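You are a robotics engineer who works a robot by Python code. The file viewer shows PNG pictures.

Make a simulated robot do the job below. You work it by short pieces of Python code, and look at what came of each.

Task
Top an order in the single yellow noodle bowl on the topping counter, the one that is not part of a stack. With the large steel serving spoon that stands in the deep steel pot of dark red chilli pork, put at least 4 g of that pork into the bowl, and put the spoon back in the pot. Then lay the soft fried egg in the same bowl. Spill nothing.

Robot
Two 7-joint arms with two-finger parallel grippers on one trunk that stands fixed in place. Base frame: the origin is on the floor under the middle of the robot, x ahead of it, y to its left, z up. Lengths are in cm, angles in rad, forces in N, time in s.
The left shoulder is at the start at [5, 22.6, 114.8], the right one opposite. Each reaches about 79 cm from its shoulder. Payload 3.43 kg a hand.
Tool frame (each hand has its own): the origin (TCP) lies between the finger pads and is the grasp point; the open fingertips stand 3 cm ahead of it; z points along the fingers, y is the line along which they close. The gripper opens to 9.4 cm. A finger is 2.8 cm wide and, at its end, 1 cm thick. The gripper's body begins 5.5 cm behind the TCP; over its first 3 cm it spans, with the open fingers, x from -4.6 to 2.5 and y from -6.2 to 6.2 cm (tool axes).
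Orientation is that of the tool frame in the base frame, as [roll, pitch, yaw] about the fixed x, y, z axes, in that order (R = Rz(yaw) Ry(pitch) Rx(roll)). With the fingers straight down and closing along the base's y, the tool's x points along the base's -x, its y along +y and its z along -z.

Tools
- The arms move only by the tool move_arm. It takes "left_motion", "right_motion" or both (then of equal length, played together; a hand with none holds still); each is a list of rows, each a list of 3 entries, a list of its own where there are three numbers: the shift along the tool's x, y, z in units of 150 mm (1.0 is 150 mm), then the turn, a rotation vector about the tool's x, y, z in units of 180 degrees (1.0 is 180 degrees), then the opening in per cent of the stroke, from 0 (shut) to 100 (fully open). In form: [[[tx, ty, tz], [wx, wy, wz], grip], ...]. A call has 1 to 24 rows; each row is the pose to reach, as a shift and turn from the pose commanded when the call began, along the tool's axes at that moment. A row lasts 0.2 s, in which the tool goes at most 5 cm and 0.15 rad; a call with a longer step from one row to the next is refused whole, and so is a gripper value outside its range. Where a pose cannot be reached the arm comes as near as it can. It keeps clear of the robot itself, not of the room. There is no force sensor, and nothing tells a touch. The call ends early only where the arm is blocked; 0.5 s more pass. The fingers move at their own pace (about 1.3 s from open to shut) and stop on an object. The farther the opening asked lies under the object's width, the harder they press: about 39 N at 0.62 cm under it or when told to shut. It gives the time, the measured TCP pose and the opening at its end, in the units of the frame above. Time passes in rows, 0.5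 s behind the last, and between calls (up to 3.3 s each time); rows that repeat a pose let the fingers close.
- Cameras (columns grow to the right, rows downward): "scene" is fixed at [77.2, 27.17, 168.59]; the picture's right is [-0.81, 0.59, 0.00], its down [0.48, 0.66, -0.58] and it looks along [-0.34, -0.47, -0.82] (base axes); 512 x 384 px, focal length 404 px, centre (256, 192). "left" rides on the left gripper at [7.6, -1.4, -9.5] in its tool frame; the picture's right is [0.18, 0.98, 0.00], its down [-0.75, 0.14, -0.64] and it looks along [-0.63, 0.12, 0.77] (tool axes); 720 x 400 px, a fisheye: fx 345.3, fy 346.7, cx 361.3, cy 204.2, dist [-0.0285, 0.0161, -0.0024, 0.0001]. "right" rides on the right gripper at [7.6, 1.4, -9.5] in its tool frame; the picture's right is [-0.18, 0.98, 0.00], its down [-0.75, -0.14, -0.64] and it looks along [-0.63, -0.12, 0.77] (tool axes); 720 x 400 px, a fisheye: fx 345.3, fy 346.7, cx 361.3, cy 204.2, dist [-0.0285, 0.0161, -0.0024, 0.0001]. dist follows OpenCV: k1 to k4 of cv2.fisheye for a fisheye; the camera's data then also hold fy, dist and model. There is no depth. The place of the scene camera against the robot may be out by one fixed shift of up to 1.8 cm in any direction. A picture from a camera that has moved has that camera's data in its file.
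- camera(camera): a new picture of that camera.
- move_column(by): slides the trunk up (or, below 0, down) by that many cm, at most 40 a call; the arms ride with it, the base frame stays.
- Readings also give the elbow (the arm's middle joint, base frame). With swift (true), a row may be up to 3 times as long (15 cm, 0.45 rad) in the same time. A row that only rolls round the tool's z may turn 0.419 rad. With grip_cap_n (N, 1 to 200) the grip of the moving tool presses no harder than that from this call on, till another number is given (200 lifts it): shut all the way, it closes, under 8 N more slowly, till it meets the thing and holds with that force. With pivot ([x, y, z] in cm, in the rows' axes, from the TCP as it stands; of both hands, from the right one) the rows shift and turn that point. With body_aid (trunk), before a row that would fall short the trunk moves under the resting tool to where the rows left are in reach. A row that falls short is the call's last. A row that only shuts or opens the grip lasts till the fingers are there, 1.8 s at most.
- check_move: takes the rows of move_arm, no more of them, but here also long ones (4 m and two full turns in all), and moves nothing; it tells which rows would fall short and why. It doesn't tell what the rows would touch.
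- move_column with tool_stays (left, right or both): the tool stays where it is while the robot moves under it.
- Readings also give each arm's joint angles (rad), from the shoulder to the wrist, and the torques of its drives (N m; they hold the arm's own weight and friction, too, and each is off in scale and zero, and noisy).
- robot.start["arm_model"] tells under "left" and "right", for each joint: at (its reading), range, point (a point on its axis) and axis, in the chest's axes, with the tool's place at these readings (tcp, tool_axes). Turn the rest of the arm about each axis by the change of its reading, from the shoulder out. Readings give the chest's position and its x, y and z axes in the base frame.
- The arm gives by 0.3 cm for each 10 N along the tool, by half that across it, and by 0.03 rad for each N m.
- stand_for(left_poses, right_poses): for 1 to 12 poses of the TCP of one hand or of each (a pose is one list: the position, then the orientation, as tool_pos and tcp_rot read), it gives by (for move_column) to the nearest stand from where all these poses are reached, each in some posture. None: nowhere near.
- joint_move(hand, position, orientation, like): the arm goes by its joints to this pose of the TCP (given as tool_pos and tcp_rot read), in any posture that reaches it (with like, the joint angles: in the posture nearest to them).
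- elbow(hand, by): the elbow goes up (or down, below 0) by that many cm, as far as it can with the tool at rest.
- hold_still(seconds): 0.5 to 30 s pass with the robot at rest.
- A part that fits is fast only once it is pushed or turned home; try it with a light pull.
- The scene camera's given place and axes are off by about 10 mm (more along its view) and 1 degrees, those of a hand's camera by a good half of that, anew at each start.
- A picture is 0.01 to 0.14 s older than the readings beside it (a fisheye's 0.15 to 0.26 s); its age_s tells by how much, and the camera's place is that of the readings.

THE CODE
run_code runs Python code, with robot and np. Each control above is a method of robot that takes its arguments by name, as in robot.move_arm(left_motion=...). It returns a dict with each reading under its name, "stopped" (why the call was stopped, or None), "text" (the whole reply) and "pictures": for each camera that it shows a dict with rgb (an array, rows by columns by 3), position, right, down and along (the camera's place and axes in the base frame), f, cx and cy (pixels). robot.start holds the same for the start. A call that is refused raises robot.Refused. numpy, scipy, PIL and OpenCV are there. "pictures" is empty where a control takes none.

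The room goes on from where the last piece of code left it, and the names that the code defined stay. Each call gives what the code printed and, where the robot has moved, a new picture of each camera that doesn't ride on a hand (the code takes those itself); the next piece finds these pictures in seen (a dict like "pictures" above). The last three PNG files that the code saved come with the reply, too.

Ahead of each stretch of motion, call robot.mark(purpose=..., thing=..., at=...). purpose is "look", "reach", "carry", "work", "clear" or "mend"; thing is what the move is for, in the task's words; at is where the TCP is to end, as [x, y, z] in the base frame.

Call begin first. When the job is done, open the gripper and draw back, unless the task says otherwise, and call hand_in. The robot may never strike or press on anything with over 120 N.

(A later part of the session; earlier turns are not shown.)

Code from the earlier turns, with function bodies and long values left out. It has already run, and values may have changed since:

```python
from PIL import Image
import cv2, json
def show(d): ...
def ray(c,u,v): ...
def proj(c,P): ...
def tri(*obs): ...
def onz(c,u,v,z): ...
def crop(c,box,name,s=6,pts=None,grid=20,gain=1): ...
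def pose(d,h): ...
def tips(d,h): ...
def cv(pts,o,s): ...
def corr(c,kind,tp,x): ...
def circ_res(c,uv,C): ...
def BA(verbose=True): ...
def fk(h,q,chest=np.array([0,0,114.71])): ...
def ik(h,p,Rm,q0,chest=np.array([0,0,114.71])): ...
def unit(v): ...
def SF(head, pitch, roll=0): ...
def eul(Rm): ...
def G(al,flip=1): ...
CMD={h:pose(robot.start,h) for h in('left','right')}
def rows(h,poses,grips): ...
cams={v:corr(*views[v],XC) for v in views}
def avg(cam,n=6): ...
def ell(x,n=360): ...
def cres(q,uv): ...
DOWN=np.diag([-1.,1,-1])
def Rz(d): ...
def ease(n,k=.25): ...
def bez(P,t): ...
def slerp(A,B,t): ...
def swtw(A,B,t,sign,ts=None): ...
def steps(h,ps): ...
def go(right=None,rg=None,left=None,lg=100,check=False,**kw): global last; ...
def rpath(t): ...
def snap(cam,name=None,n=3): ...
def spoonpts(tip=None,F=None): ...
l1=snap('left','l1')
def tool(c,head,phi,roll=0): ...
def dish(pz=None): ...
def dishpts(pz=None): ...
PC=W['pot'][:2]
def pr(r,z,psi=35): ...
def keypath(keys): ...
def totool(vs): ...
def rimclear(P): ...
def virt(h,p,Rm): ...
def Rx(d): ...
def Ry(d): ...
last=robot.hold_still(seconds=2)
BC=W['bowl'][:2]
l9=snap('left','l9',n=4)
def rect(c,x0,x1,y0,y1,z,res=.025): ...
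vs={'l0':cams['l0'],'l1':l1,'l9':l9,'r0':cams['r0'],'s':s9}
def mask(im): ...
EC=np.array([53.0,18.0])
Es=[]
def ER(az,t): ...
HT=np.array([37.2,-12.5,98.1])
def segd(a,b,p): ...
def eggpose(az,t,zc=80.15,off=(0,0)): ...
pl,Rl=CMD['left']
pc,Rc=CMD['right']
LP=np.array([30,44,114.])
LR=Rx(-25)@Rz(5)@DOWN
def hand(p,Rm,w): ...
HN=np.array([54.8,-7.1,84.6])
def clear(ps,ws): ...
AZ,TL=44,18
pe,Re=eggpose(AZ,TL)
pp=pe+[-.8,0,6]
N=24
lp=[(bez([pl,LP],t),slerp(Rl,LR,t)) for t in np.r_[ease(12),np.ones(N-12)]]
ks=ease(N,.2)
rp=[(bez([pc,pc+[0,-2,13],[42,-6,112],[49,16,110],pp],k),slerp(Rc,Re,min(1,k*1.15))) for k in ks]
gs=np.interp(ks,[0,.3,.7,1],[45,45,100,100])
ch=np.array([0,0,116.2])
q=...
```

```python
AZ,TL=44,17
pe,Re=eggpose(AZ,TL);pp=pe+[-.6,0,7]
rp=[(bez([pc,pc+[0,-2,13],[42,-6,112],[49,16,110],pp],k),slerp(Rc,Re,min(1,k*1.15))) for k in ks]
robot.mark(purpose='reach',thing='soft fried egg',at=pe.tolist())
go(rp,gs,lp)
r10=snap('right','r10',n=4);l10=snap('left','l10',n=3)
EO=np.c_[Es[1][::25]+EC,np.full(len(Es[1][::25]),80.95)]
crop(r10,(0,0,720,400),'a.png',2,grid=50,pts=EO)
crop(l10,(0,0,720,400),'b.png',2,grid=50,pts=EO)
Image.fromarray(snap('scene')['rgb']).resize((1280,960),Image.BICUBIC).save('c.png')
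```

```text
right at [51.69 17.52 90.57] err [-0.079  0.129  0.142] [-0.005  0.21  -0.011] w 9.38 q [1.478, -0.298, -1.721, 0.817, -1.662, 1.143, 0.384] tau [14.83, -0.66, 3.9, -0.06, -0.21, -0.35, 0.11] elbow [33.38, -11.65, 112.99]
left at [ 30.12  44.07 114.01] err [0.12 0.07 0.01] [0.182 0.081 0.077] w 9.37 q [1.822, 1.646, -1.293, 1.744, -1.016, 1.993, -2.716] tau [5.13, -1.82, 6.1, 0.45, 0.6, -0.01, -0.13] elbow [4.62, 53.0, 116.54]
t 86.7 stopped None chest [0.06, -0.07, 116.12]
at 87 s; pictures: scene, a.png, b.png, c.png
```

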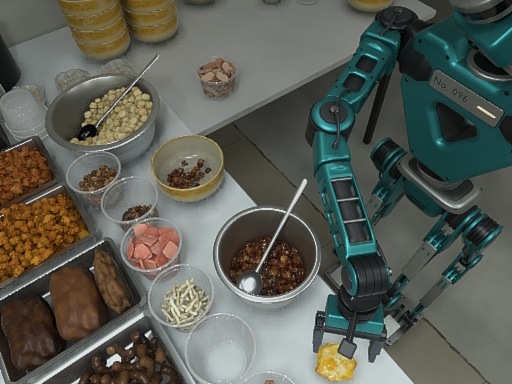

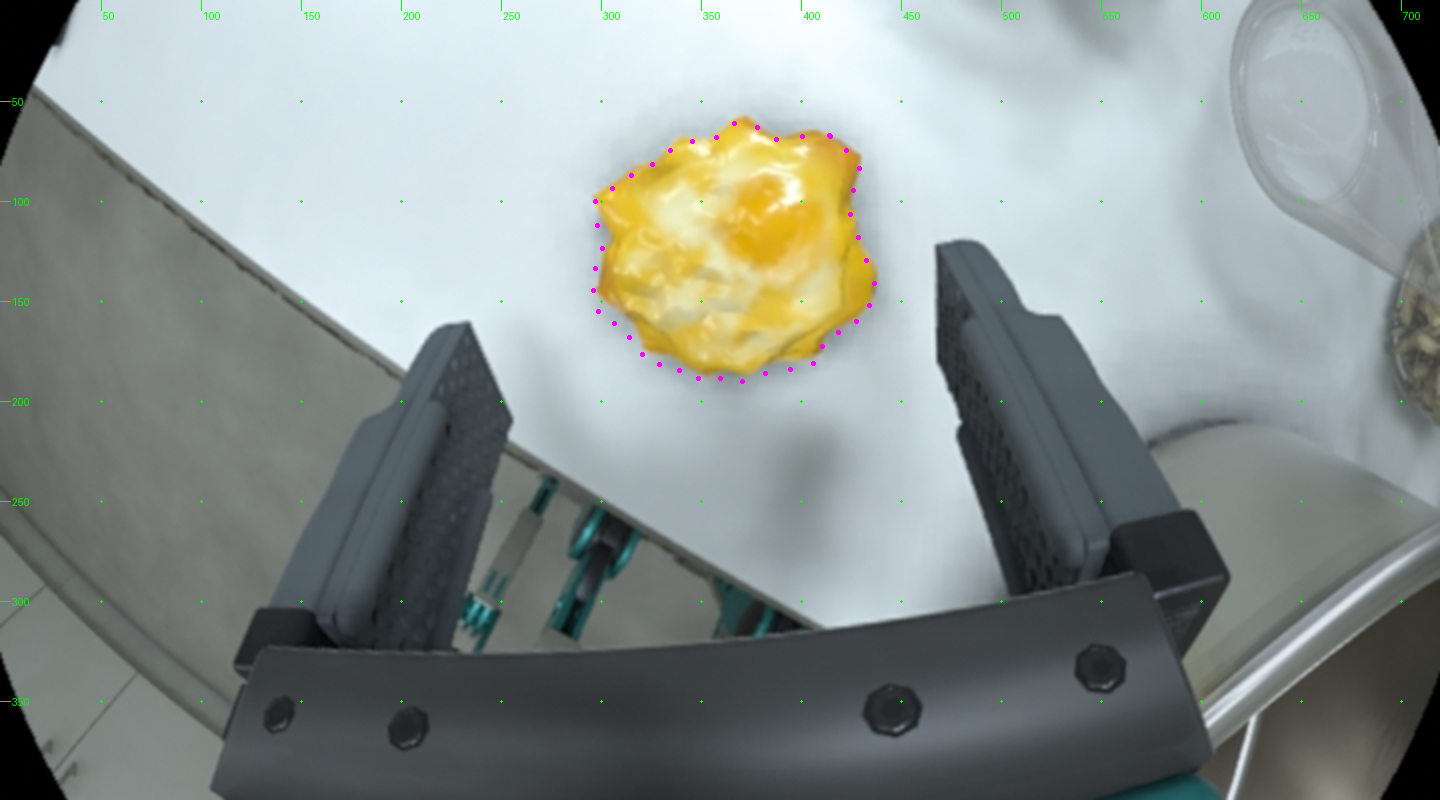

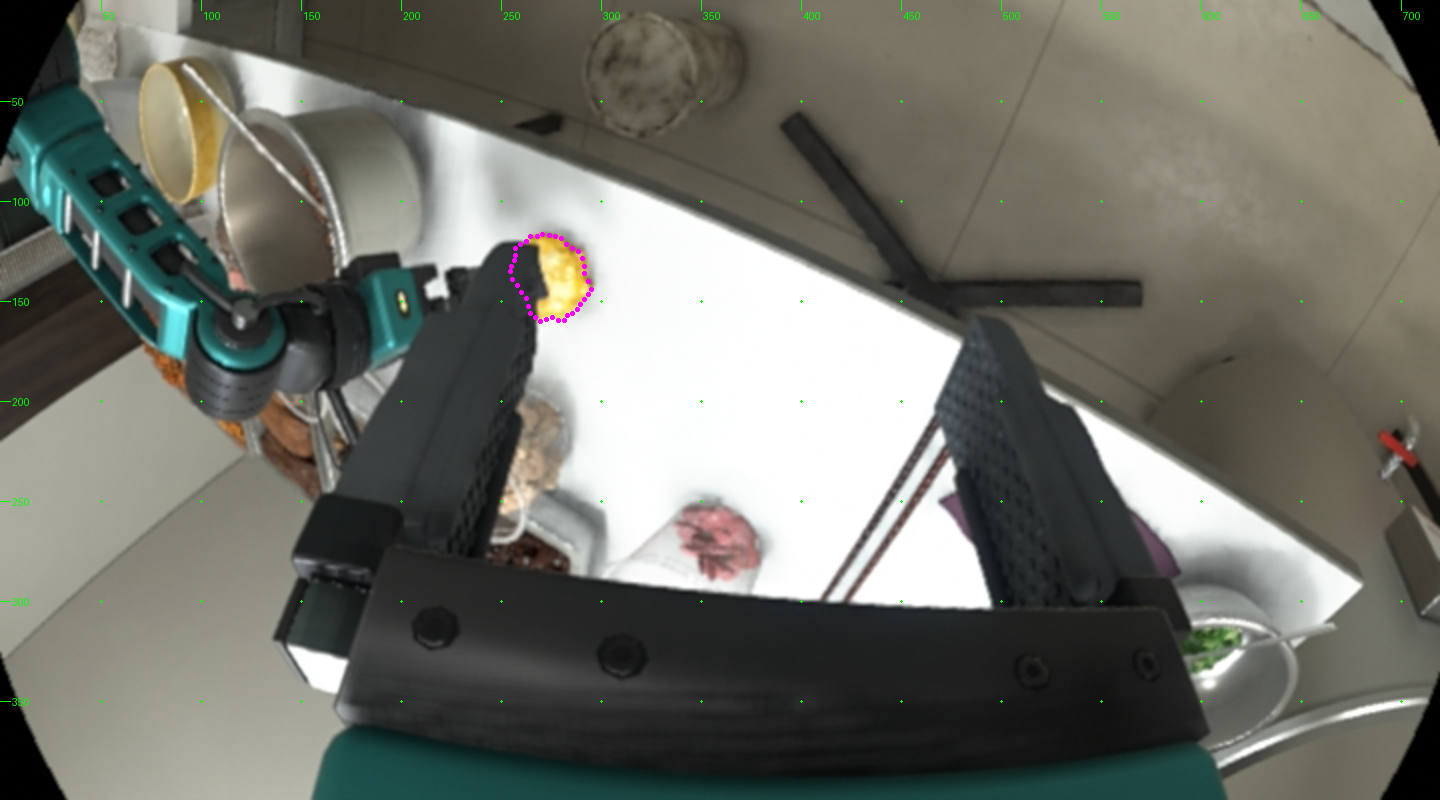

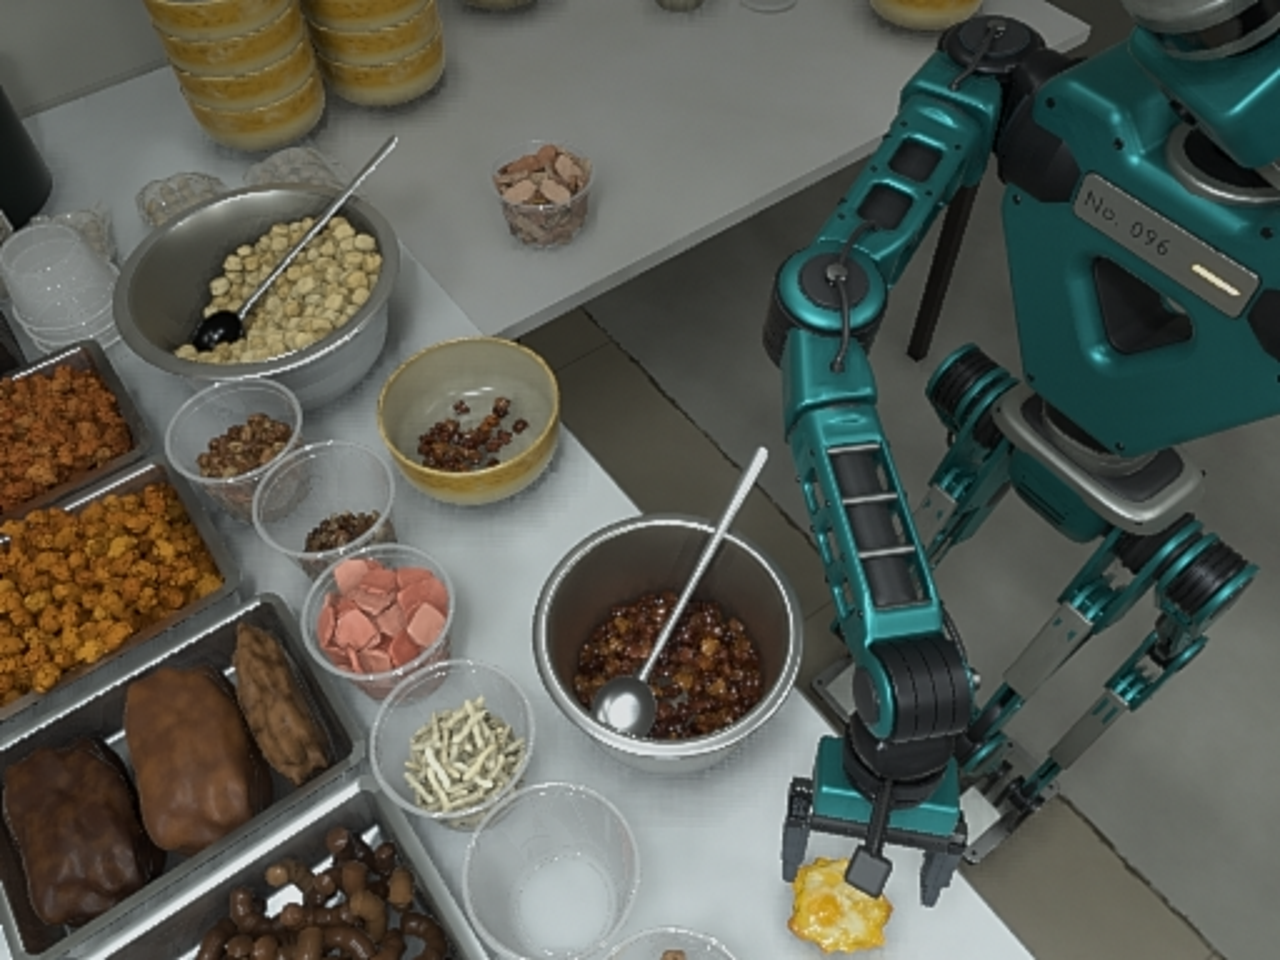

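```python
A=np.array([np.cos(np.radians(AZ)),np.sin(np.radians(AZ))]);B=np.array([-A[1],A[0]])
for z in(80.5,80.9,81.3):
    ct=mask(rect(r10,47,59,12,24,z));M=cv2.moments(ct);cen=np.array([59-M['m01']/M['m00']*.025,24-M['m10']/M['m00']*.025])
    e=np.c_[59-ct[:,0,1]*.025,24-ct[:,0,0]*.025]-EC;ea,eb=e@A,e@B
    print(z,cen,'cen a,b',(cen-EC)@A,(cen-EC)@B,'a',ea.min(),ea.max(),'b',eb.min(),eb.max())
    if z==80.9:
        for a0 in np.arange(-2.5,2.6,.5):
            m=np.abs(ea-a0)<.1;print('  a',a0,eb[m].min().round(2),eb[m].max().round(2))
for nm,uv_r,uv_s in[('yolk',(384,110),None)]: pass
print('spike',tri((r10,297,99),(l1,433,107.5)),tri((r10,297,99),(cams['l0'],490,98.3)))
print('spike2',tri((r10,429.5,77),(l1,408,147.5)),tri((r10,437,140),(cams['l0'],434.5,98.5)))
go([(pp+(pe-pp)*t,Re) for t in ease(9)],100,check=True)
```

```text
80.5 [53.121 17.98 ] cen a,b 0.07321491670235306 -0.0988807399343834 a -3.858698337146516 4.0663893541915055 b -4.229474880761682 4.395824502758256
80.9 [53.187 18.006] cen a,b 0.1388134714252833 -0.12503230913864968 a -3.7166814843197606 4.049639930677021 b -4.174907359989296 4.273642252180936
  a -2.5 -3.37 3.16
  a -2.0 -3.92 3.27
  a -1.5 -4.09 3.41
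  a -1.0 -4.17 3.84
  a -0.5 -4.01 4.25
  a 0.0 -3.8 4.15
  a 0.5 -3.76 3.95
  a 1.0 -3.71 3.75
  a 1.5 -3.83 3.56
  a 2.0 -4.05 3.68
  a 2.5 -4.15 3.74
81.3 [53.252 18.032] cen a,b 0.20407814947250222 -0.15197898782555339 a -3.5746646314930035 4.032273471415544 b -4.120339839216905 4.168209425118108
spike (array([52.181, 22.32 , 80.96 ]), [0.07, 0.07]) (array([52.074, 22.464, 80.416]), [0.01, 0.01])
spike2 (array([57.643, 16.852, 80.681]), [0.15, 0.15]) (array([54.655, 13.924, 79.689]), [0.18, 0.18])
[('right', array([1.041, 0.   ]))] every row is in reach
at 87 s; pictures: scene
```

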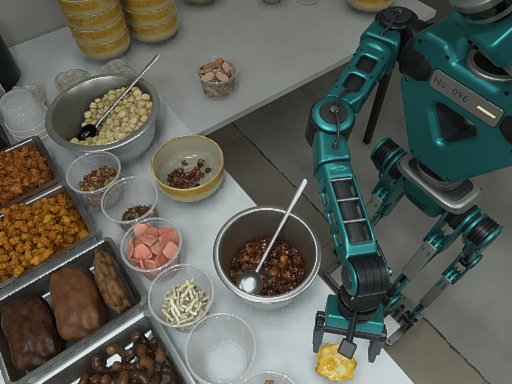

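```python
pe,Re=eggpose(AZ,TL,80.05,0.35*A-0.08*B)
pc=CMD['right'][0]
rp=[(bez([pc,pe+[0,0,3.5],pe],t),Re) for t in ease(9,.35)]
robot.mark(purpose='reach',thing='soft fried egg',at=pe.tolist())
go(rp,100)
r11=snap('right','r11',n=4);l11=snap('left',n=3);s11=snap('scene',n=3)
EO=np.c_[e[::25]*0+ (np.c_[59-mask(rect(r10,47,59,12,24,80.9))[:,0,1]*.025,24-mask(rect(r10,47,59,12,24,80.9))[:,0,0]*.025])[:len(e):25][:len(e[::25])],np.full(len(e[::25]),80.9)] if False else None
ct=mask(rect(r10,47,59,12,24,80.9))[::20,0];EO=np.c_[59-ct[:,1]*.025,24-ct[:,0]*.025,np.full(len(ct),80.9)]
crop(r11,(160,40,560,340),'a.png',3,grid=50,pts=EO)
crop(l11,(0,0,340,240),'b.png',4,grid=50)
crop(s11,(280,290,400,384),'c.png',8,grid=20)
```

```text
right at [52.67 17.63 83.43] err [-0.006  0.054  0.102] [ 0.074  0.128 -0.068] w 9.38 q [1.319, -0.401, -1.768, 0.555, -1.684, 1.035, 0.244] tau [13.86, -2.76, 2.98, -0.23, -0.02, -0.3, 0.06] elbow [31.35, -8.83, 108.99]
t 89.6 stopped None chest [0.06, -0.08, 116.12]
at 90 s; pictures: scene, a.png, b.png, c.png
```

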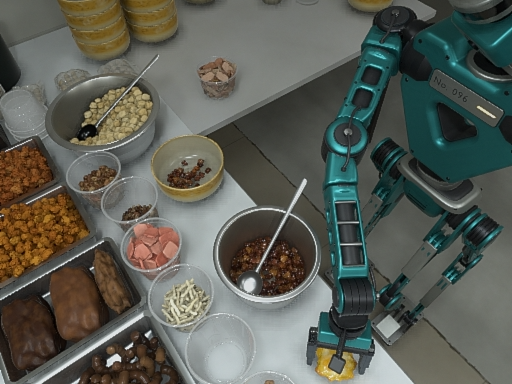

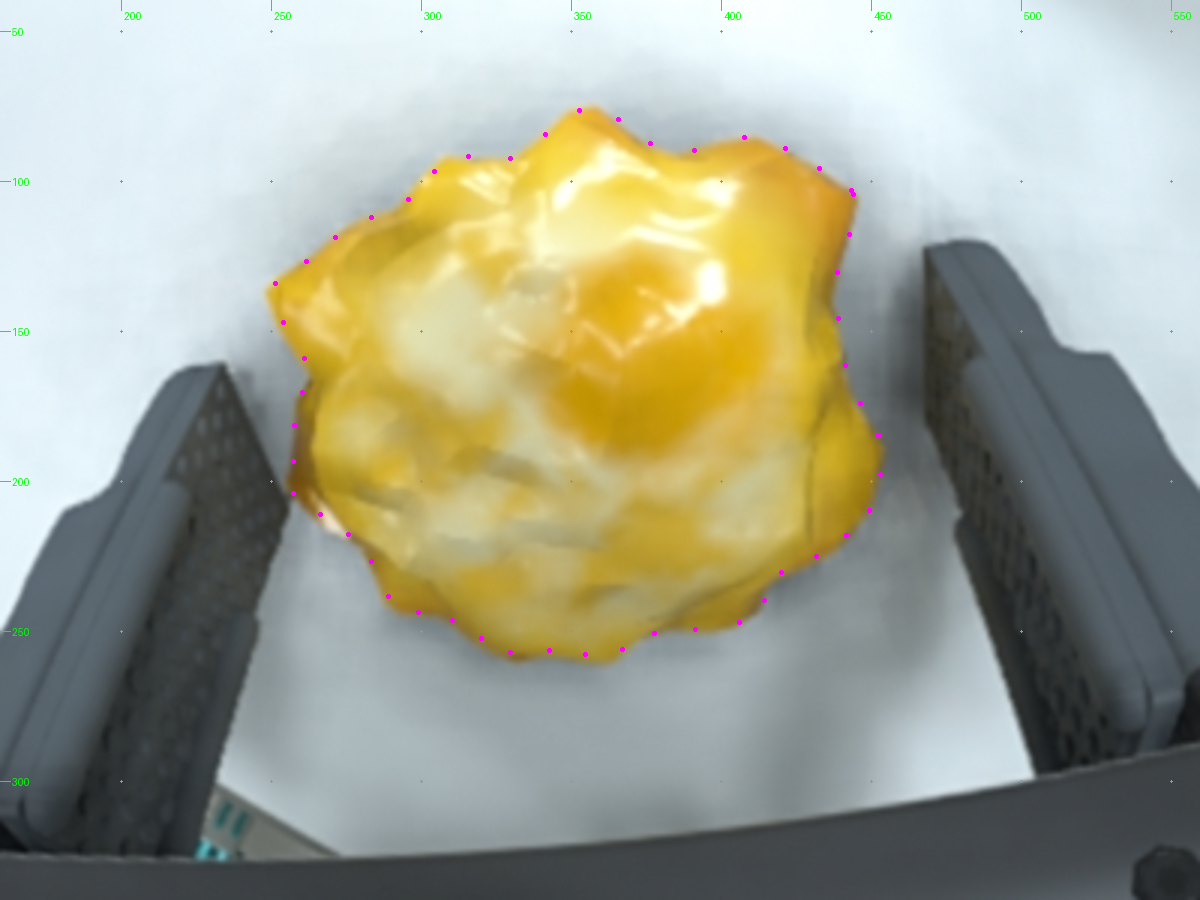

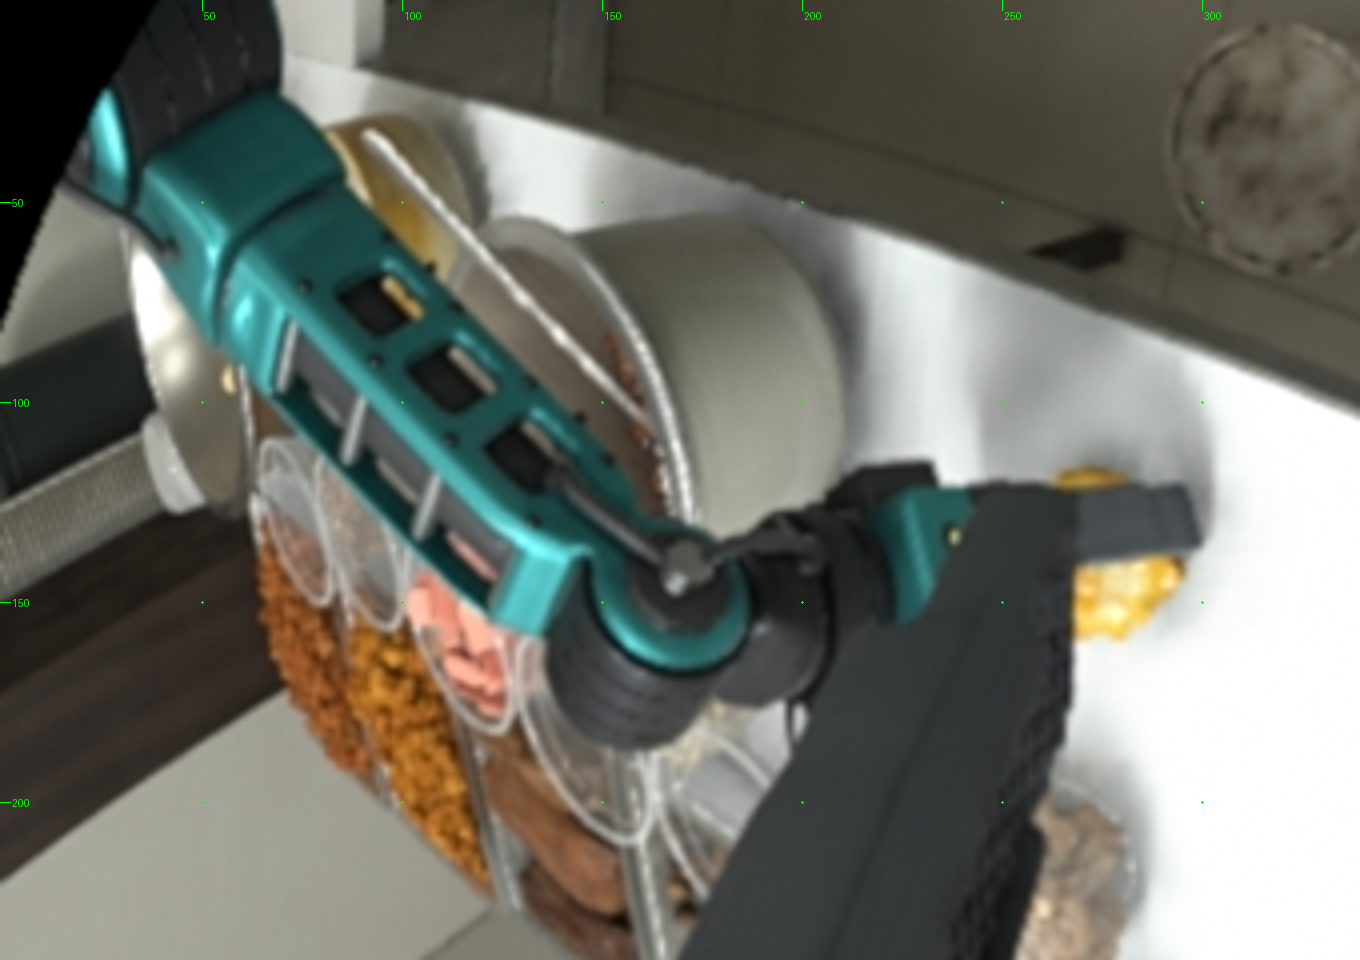

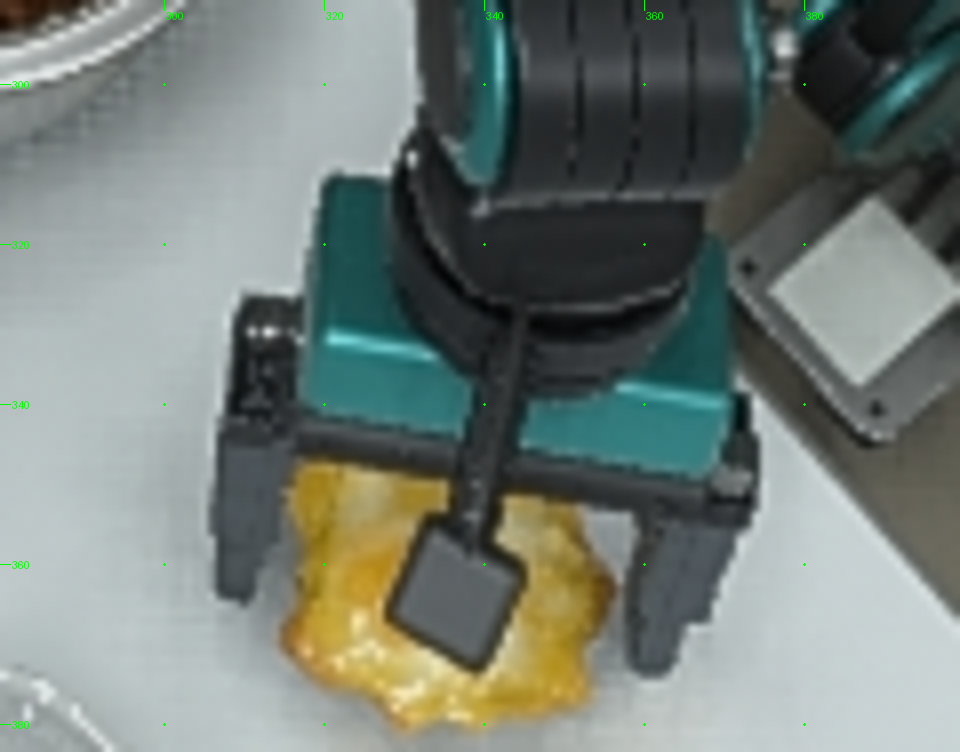

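```python
go([(pe,Re)],72,grip_cap_n=4)
r12=snap('right',n=3);s12=snap('scene',n=3)
crop(r12,(160,40,560,340),'a.png',3,grid=50,pts=EO)
crop(s12,(280,290,400,384),'c.png',8,grid=20)
```

```text
right at [52.66 17.64 83.43] err [-0.016  0.064  0.102] [ 0.153  0.204 -0.092] w 6.59 q [1.319, -0.401, -1.768, 0.555, -1.682, 1.035, 0.244] tau [14.16, -2.73, 3.15, -0.09, -0.05, -0.3, 0.08] elbow [31.35, -8.83, 108.99]
t 92.5 stopped None chest [0.06, -0.08, 116.12]
at 93 s; pictures: scene, a.png, c.png
```

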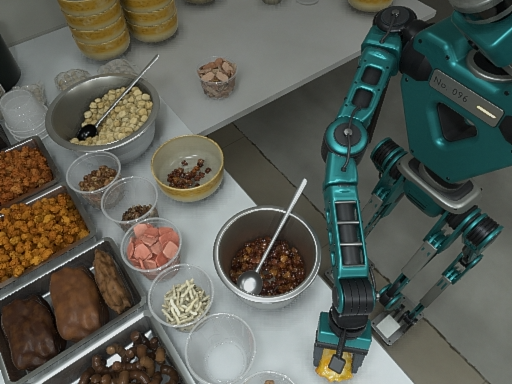

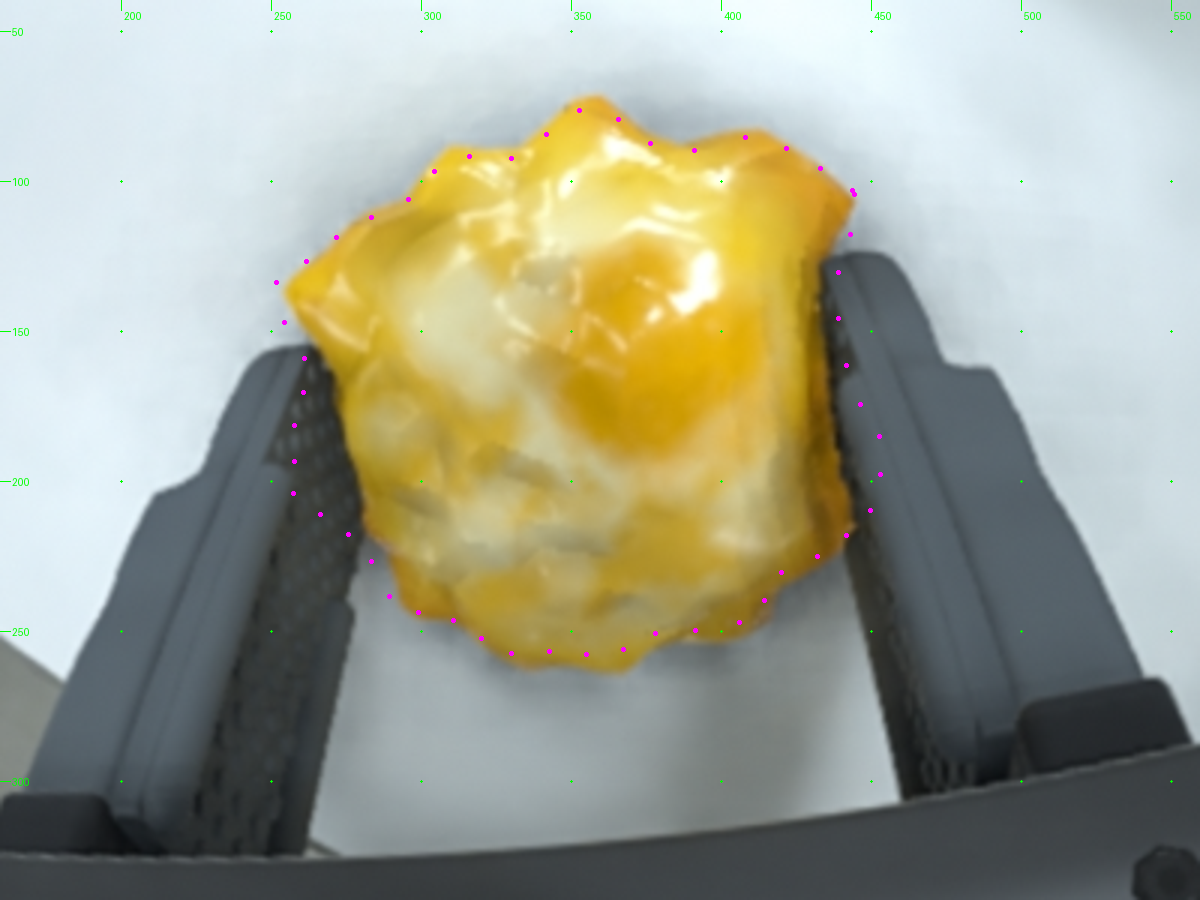

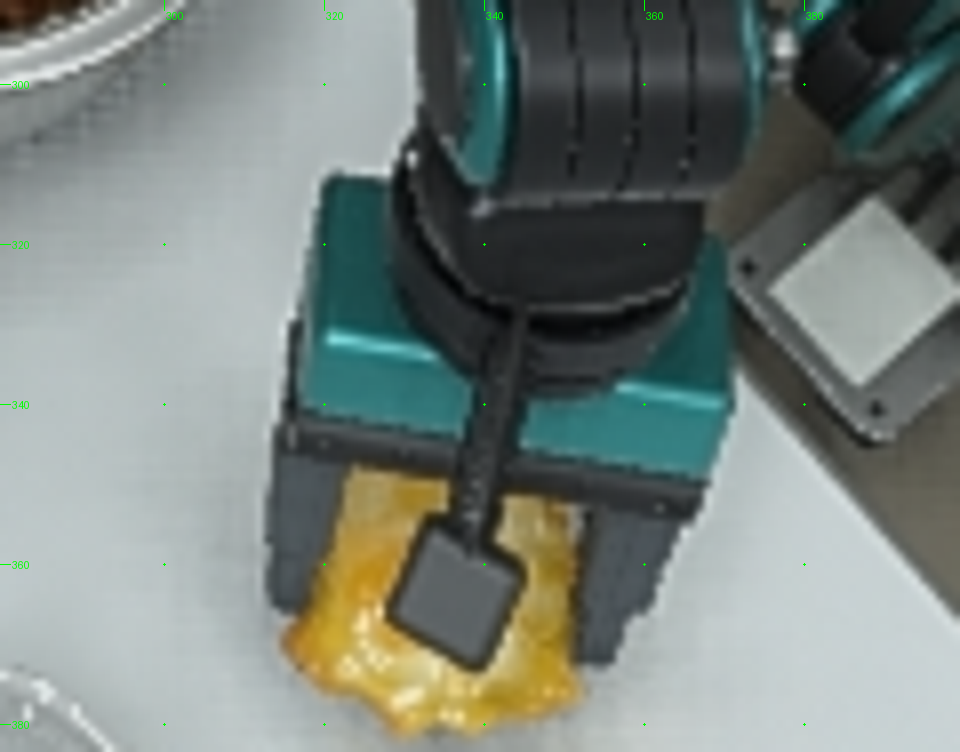

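```python
BE=np.array([BC[0],BC[1],86.5])
robot.mark(purpose='carry',thing='soft fried egg to the yellow noodle bowl',at=BE.tolist())
up=pe+[-.3,0,4]
go([(pe+(up-pe)*t,Re) for t in ease(7,.4)],72)
r13=snap('right',n=3);s13=snap('scene',n=3);l13=snap('left',n=3)
crop(r13,(160,40,560,340),'a.png',3,grid=50)
crop(s13,(280,290,400,384),'c.png',8,grid=20)
crop(l13,(220,90,340,200),'b.png',7,grid=20)
```

```text
right at [52.41 17.59 87.49] err [0.034 0.014 0.162] [ 0.074  0.128 -0.125] w 6.75 q [1.408, -0.342, -1.744, 0.703, -1.674, 1.094, 0.326] tau [14.12, -2.0, 3.28, -0.39, -0.13, -0.3, 0.08] elbow [32.19, -10.55, 111.39]
t 94.6 stopped None chest [0.06, -0.08, 116.12]
at 95 s; pictures: scene, a.png, c.png, b.png
```

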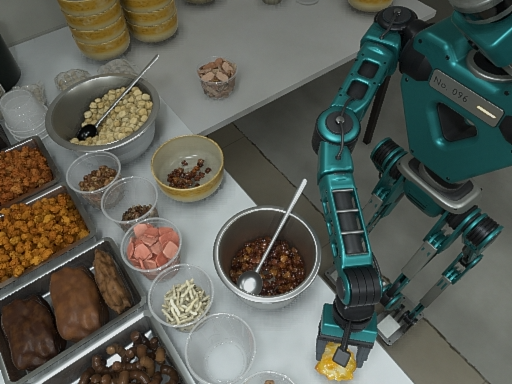

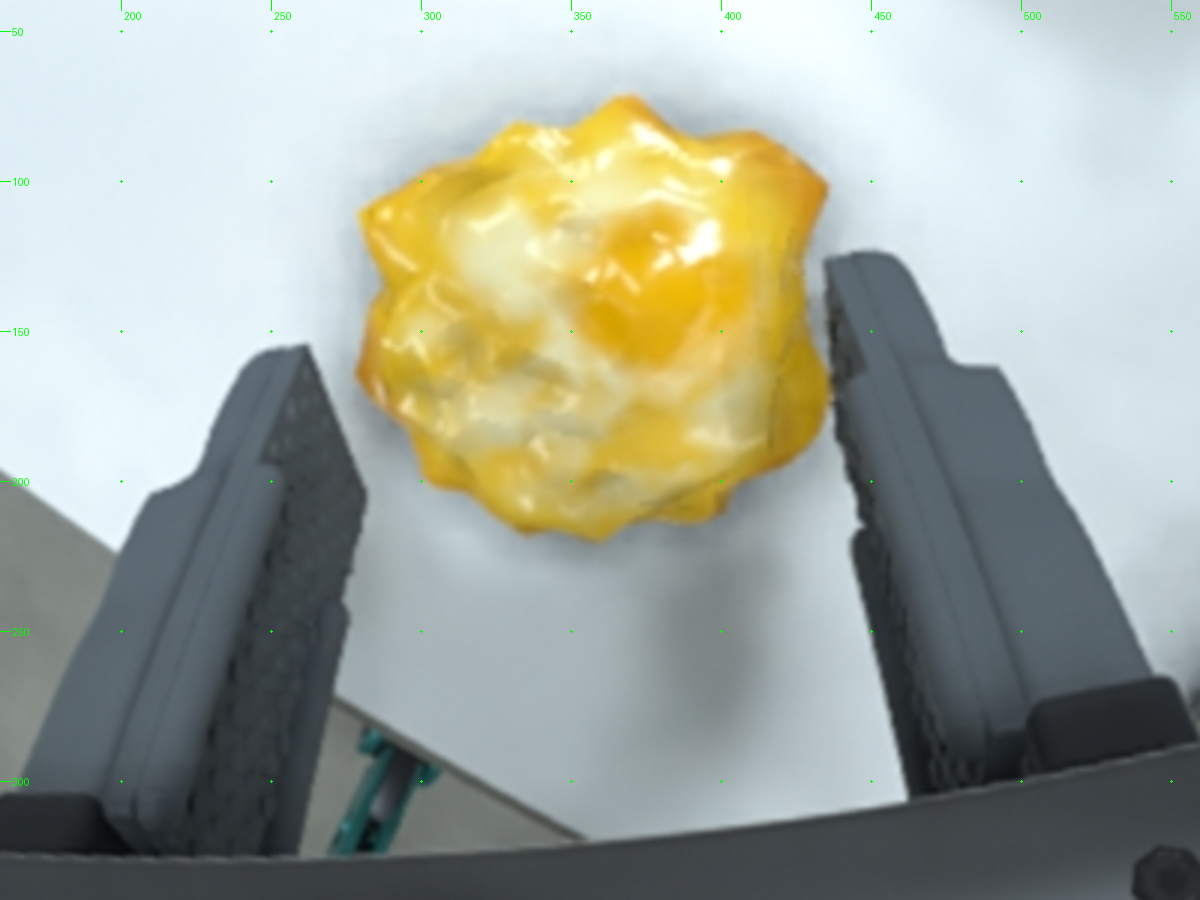

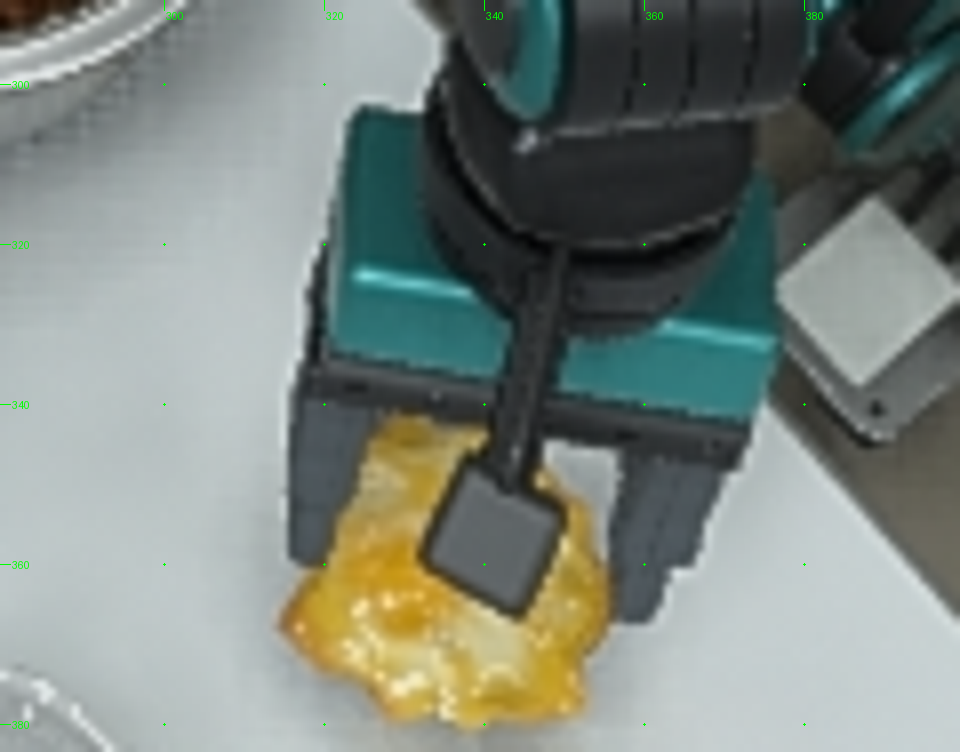

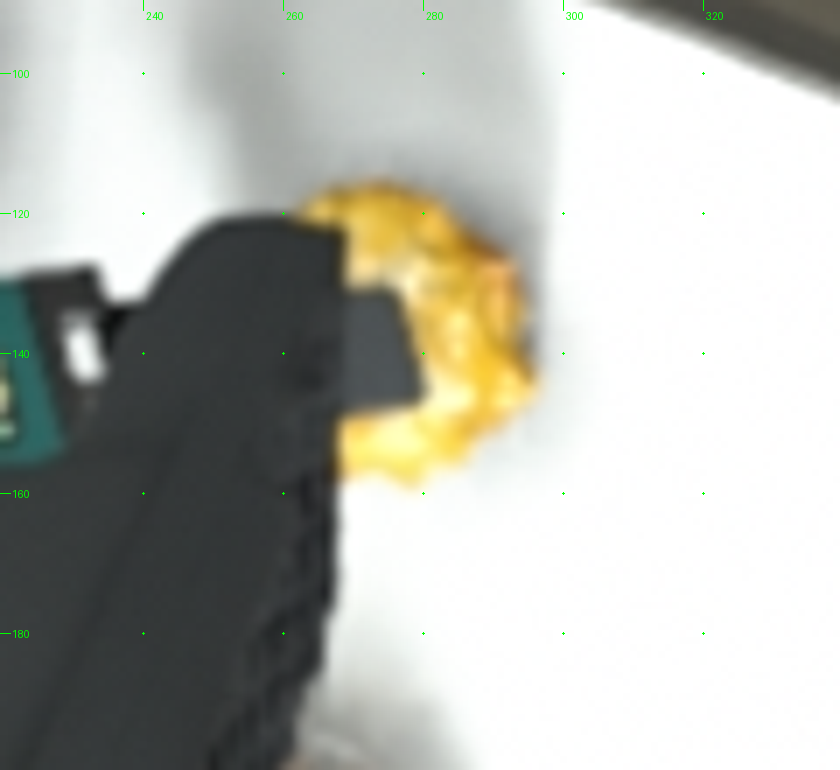

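```python
ct=mask(rect(r13,47,59,12,24,80.9));M=cv2.moments(ct);cen=np.array([59-M['m01']/M['m00']*.025,24-M['m10']/M['m00']*.025])
e=np.c_[59-ct[:,0,1]*.025,24-ct[:,0,0]*.025]-EC;ea,eb=e@A,e@B
print(cen,'cen a,b',(cen-EC)@A,(cen-EC)@B,'a',ea.min(),ea.max(),'b',eb.min(),eb.max())
for a0 in np.arange(-2.5,2.6,.5):
    m=np.abs(ea-a0)<.1;print('  a',a0,eb[m].min().round(2),eb[m].max().round(2))
# heights of egg points from the two views before the pinch
g10=cv2.cvtColor(r10['rgb'],cv2.COLOR_RGB2LAB).astype(np.float32)
zs=np.arange(79.6,83,.05);sc=[]
for z in zs:
    a_=cv2.cvtColor(rect(r10,47,59,12,24,z,.04),cv2.COLOR_RGB2LAB)[...,2].astype(np.float32);b_=cv2.cvtColor(rect(r11,47,59,12,24,z,.04),cv2.COLOR_RGB2LAB)[...,2].astype(np.float32)
    f=lambda x:cv2.GaussianBlur(x,(0,0),7)
    ma,mb=f(a_),f(b_);sc.append((f(a_*b_)-ma*mb)/np.sqrt((f(a_*a_)-ma*ma+1)*(f(b_*b_)-mb*mb+1)))
sc=np.array(sc);Z=zs[sc.argmax(0)];Z[sc.max(0)<.8]=np.nan
np.set_printoptions(precision=1);print((Z-80)[25:275:18,25:275:18]);np.set_printoptions(precision=3)
# counter edge seen from several hand-camera poses
def edge(c,us,v0,v1):
    out=[]
    for u_ in us:
        col=c['rgb'][v0(u_)-8:v0(u_)+9,u_].astype(float).mean(1);d=np.abs(np.diff(col));i=d.argmax();w=d[max(i-1,0):i+2];out.append((u_,v0(u_)-8+.5+(np.arange(max(i-1,0),max(i-1,0)+len(w))*w).sum()/w.sum()))
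    return out
for nm,c in[('r10',r10),('l10',l10),('l9',l9),('l1',l1),('l0',cams['l0']),('r0',cams['r0'])]:
    Q=np.array([[42.6,y,80] for y in(8,14,20,26,32)]);uv=proj(c,Q);o=[]
    for u_,v_ in uv:
        u_=int(round(u_));v_=int(round(v_))
        if 9<v_<390 and 0<u_<719:
            (uu,vv),=edge(c,[u_],lambda _:v_,None);o.append(np.round(onz(c,uu,vv,80)[:2],2).tolist())
    print(nm,c['position'],o)
```

```text
[53.076 18.044] cen a,b 0.08525664856368255 -0.020834442573433035 a -3.7582017960596144 3.89087365433578 b -4.209908653549393 4.27981260965085
  a -2.5 -3.44 2.95
  a -2.0 -3.71 3.52
  a -1.5 -3.9 3.56
  a -1.0 -3.78 3.73
  a -0.5 -3.62 4.15
  a 0.0 -3.61 4.28
  a 0.5 -3.62 4.07
  a 1.0 -3.78 3.85
  a 1.5 -4.04 3.47
  a 2.0 -4.21 3.52
  a 2.5 -3.83 3.58
[[ nan  nan  nan  nan  nan  nan  1.5  1.6  1.5  0.8  nan  nan  nan  nan]
 [ nan  nan  nan  nan  1.7  1.7  1.1  1.3  1.1  0.7  0.2  nan  nan  nan]
 [ nan  nan  nan  0.9  1.3  1.7  1.2  2.2  1.6  0.8  0.4 -0.4  nan  nan]
 [ nan  nan  1.7  1.2  0.7  nan  1.6  2.   1.4  1.7  0.7  1.9  0.9  nan]
 [ nan  nan  1.6  1.5  nan  2.2  1.6  1.9  1.3  1.8  2.3  1.5  1.   0.5]
 [ nan -0.4  1.6  2.1  2.3  2.   1.4  1.6  2.9  1.8  1.7  1.3  0.9  0.8]
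 [ nan  1.1  1.1  1.6  1.8  1.9  2.2  2.4  2.3  2.   1.7  1.3  1.3  1.1]
 [-0.4  0.9  0.1  1.5  2.1  2.   2.1  2.1  2.2  2.   1.6  1.2  1.2  1.1]
 [ 1.2  1.4  1.6  0.8  1.7  1.7  1.7  2.   1.9  1.6  1.7  1.4  1.   0.7]
 [ nan  1.3  1.2  1.2  1.3  2.   1.8  1.7  1.6  1.6  1.3  1.1  1.1  0.7]
 [ nan  nan  0.8  0.7  0.9  1.6  1.7  1.6  1.2  1.4  1.3  1.   0.9  nan]
 [ nan  nan  0.3  1.   1.2  1.3  1.3  1.2  1.4  1.4  1.4  1.2  nan  nan]
 [ nan  nan  nan  0.9  1.   1.1  1.3  1.1  1.3  1.3  1.2  nan  nan  nan]
 [ nan  nan  nan  nan  nan  0.8  1.1  1.   1.   nan  nan  nan  nan  nan]]
r10 [ 56.499  19.336 101.107] [[43.04, 8.35], [43.04, 14.24], [43.02, 20.24], [43.02, 26.16], [43.03, 32.21]]
l10 [ 22.142  45.328 123.942] [[42.71, 8.12], [42.76, 13.99], [42.78, 20.05], [42.81, 26.11], [42.82, 32.04]]
l9 [ 30.091  24.331 119.7  ] [[43.08, 7.91], [43.11, 13.84], [43.11, 19.88], [43.14, 25.98], [43.13, 32.02]]
l1 [ 30.023  18.968 125.575] [[42.91, 7.83], [42.9, 13.87], [42.96, 19.95], [42.96, 25.89], [42.98, 31.86]]
l0 [ 36.883  -0.667 128.084] [[42.86, 8.07], [42.75, 14.05], [42.81, 20.09], [42.74, 26.05], [42.78, 32.0]]
r0 [ 20.56  -18.492 132.083] [[42.83, 7.98], [42.79, 14.06], [42.77, 20.05], [42.81, 26.15], [42.68, 32.04]]
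at 95 s; pictures: none, as the robot has not moved
```

```python
pe2,Re2=eggpose(AZ,17.3,79.75,0.45*A-0.02*B)
pc=CMD['right'][0]
tt=np.r_[0.01,0.04,0.1,0.22,0.4,0.58,0.74,0.86,0.94,0.98,1]
rp=[(bez([pc,pe2+[0,0,3],pe2],t),slerp(Re,Re2,t)) for t in tt]
go(rp,100,check=True)
robot.mark(purpose='mend',thing='soft fried egg: grip anew, deeper',at=pe2.tolist())
go(rp,100)
r14=snap('right',n=3)
p_,R_=pose(last,'right');print('tip corners',[np.round((p_+R_@[x,y,3])[2],2) for x in(-1.35,1.35) for y in(-4.8,4.8)])
crop(r14,(160,40,560,340),'a.png',3,grid=50)
```

```text
[('right', array([0.776, 0.001]))] every row is in reach
right at [52.68 17.71 83.2 ] err [-0.016  0.032  0.169] [-0.22   0.181 -0.121] w 9.34 q [1.312, -0.412, -1.768, 0.534, -1.684, 1.031, 0.236] tau [11.87, -2.51, 2.21, -0.38, -0.02, -0.3, 0.05] elbow [31.21, -8.61, 109.13]
t 97.7 stopped None chest [0.01, -0.1, 116.13]
tip corners [np.float64(79.93), np.float64(79.94), np.float64(80.72), np.float64(80.73)]
at 98 s; pictures: scene, a.png
```

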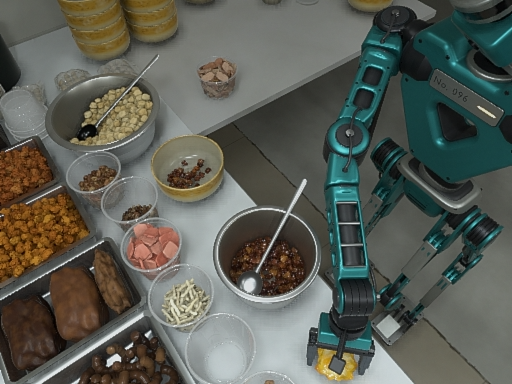

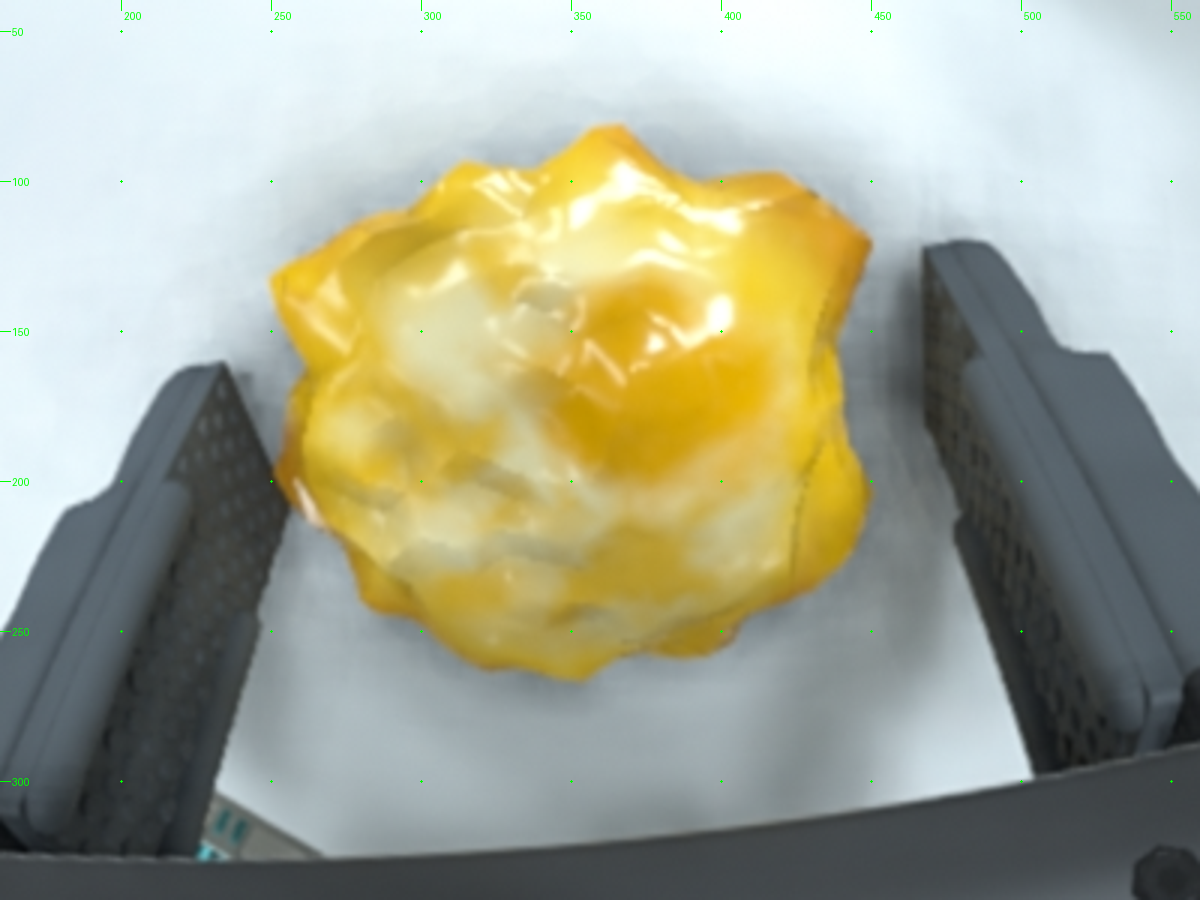

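```python
go([(pe2,Re2)],50,grip_cap_n=7)
r12=snap('right',n=3);s12=snap('scene',n=3);l13=snap('left',n=3)
crop(r12,(160,40,560,340),'a.png',3,grid=50)
crop(s12,(280,290,400,384),'c.png',8,grid=20)
crop(l13,(220,90,340,200),'b.png',7,grid=20)
```

```text
right at [52.66 17.71 83.2 ] err [-0.036  0.032  0.169] [-0.22   0.181 -0.121] w 6.12 q [1.314, -0.41, -1.768, 0.538, -1.686, 1.03, 0.237] tau [11.71, -1.65, 1.67, -0.43, -0.19, -0.23, 0.01] elbow [31.07, -8.54, 108.58]
t 101.0 stopped None chest [0.01, -0.09, 116.12]
at 102 s; pictures: scene, a.png, c.png, b.png
```

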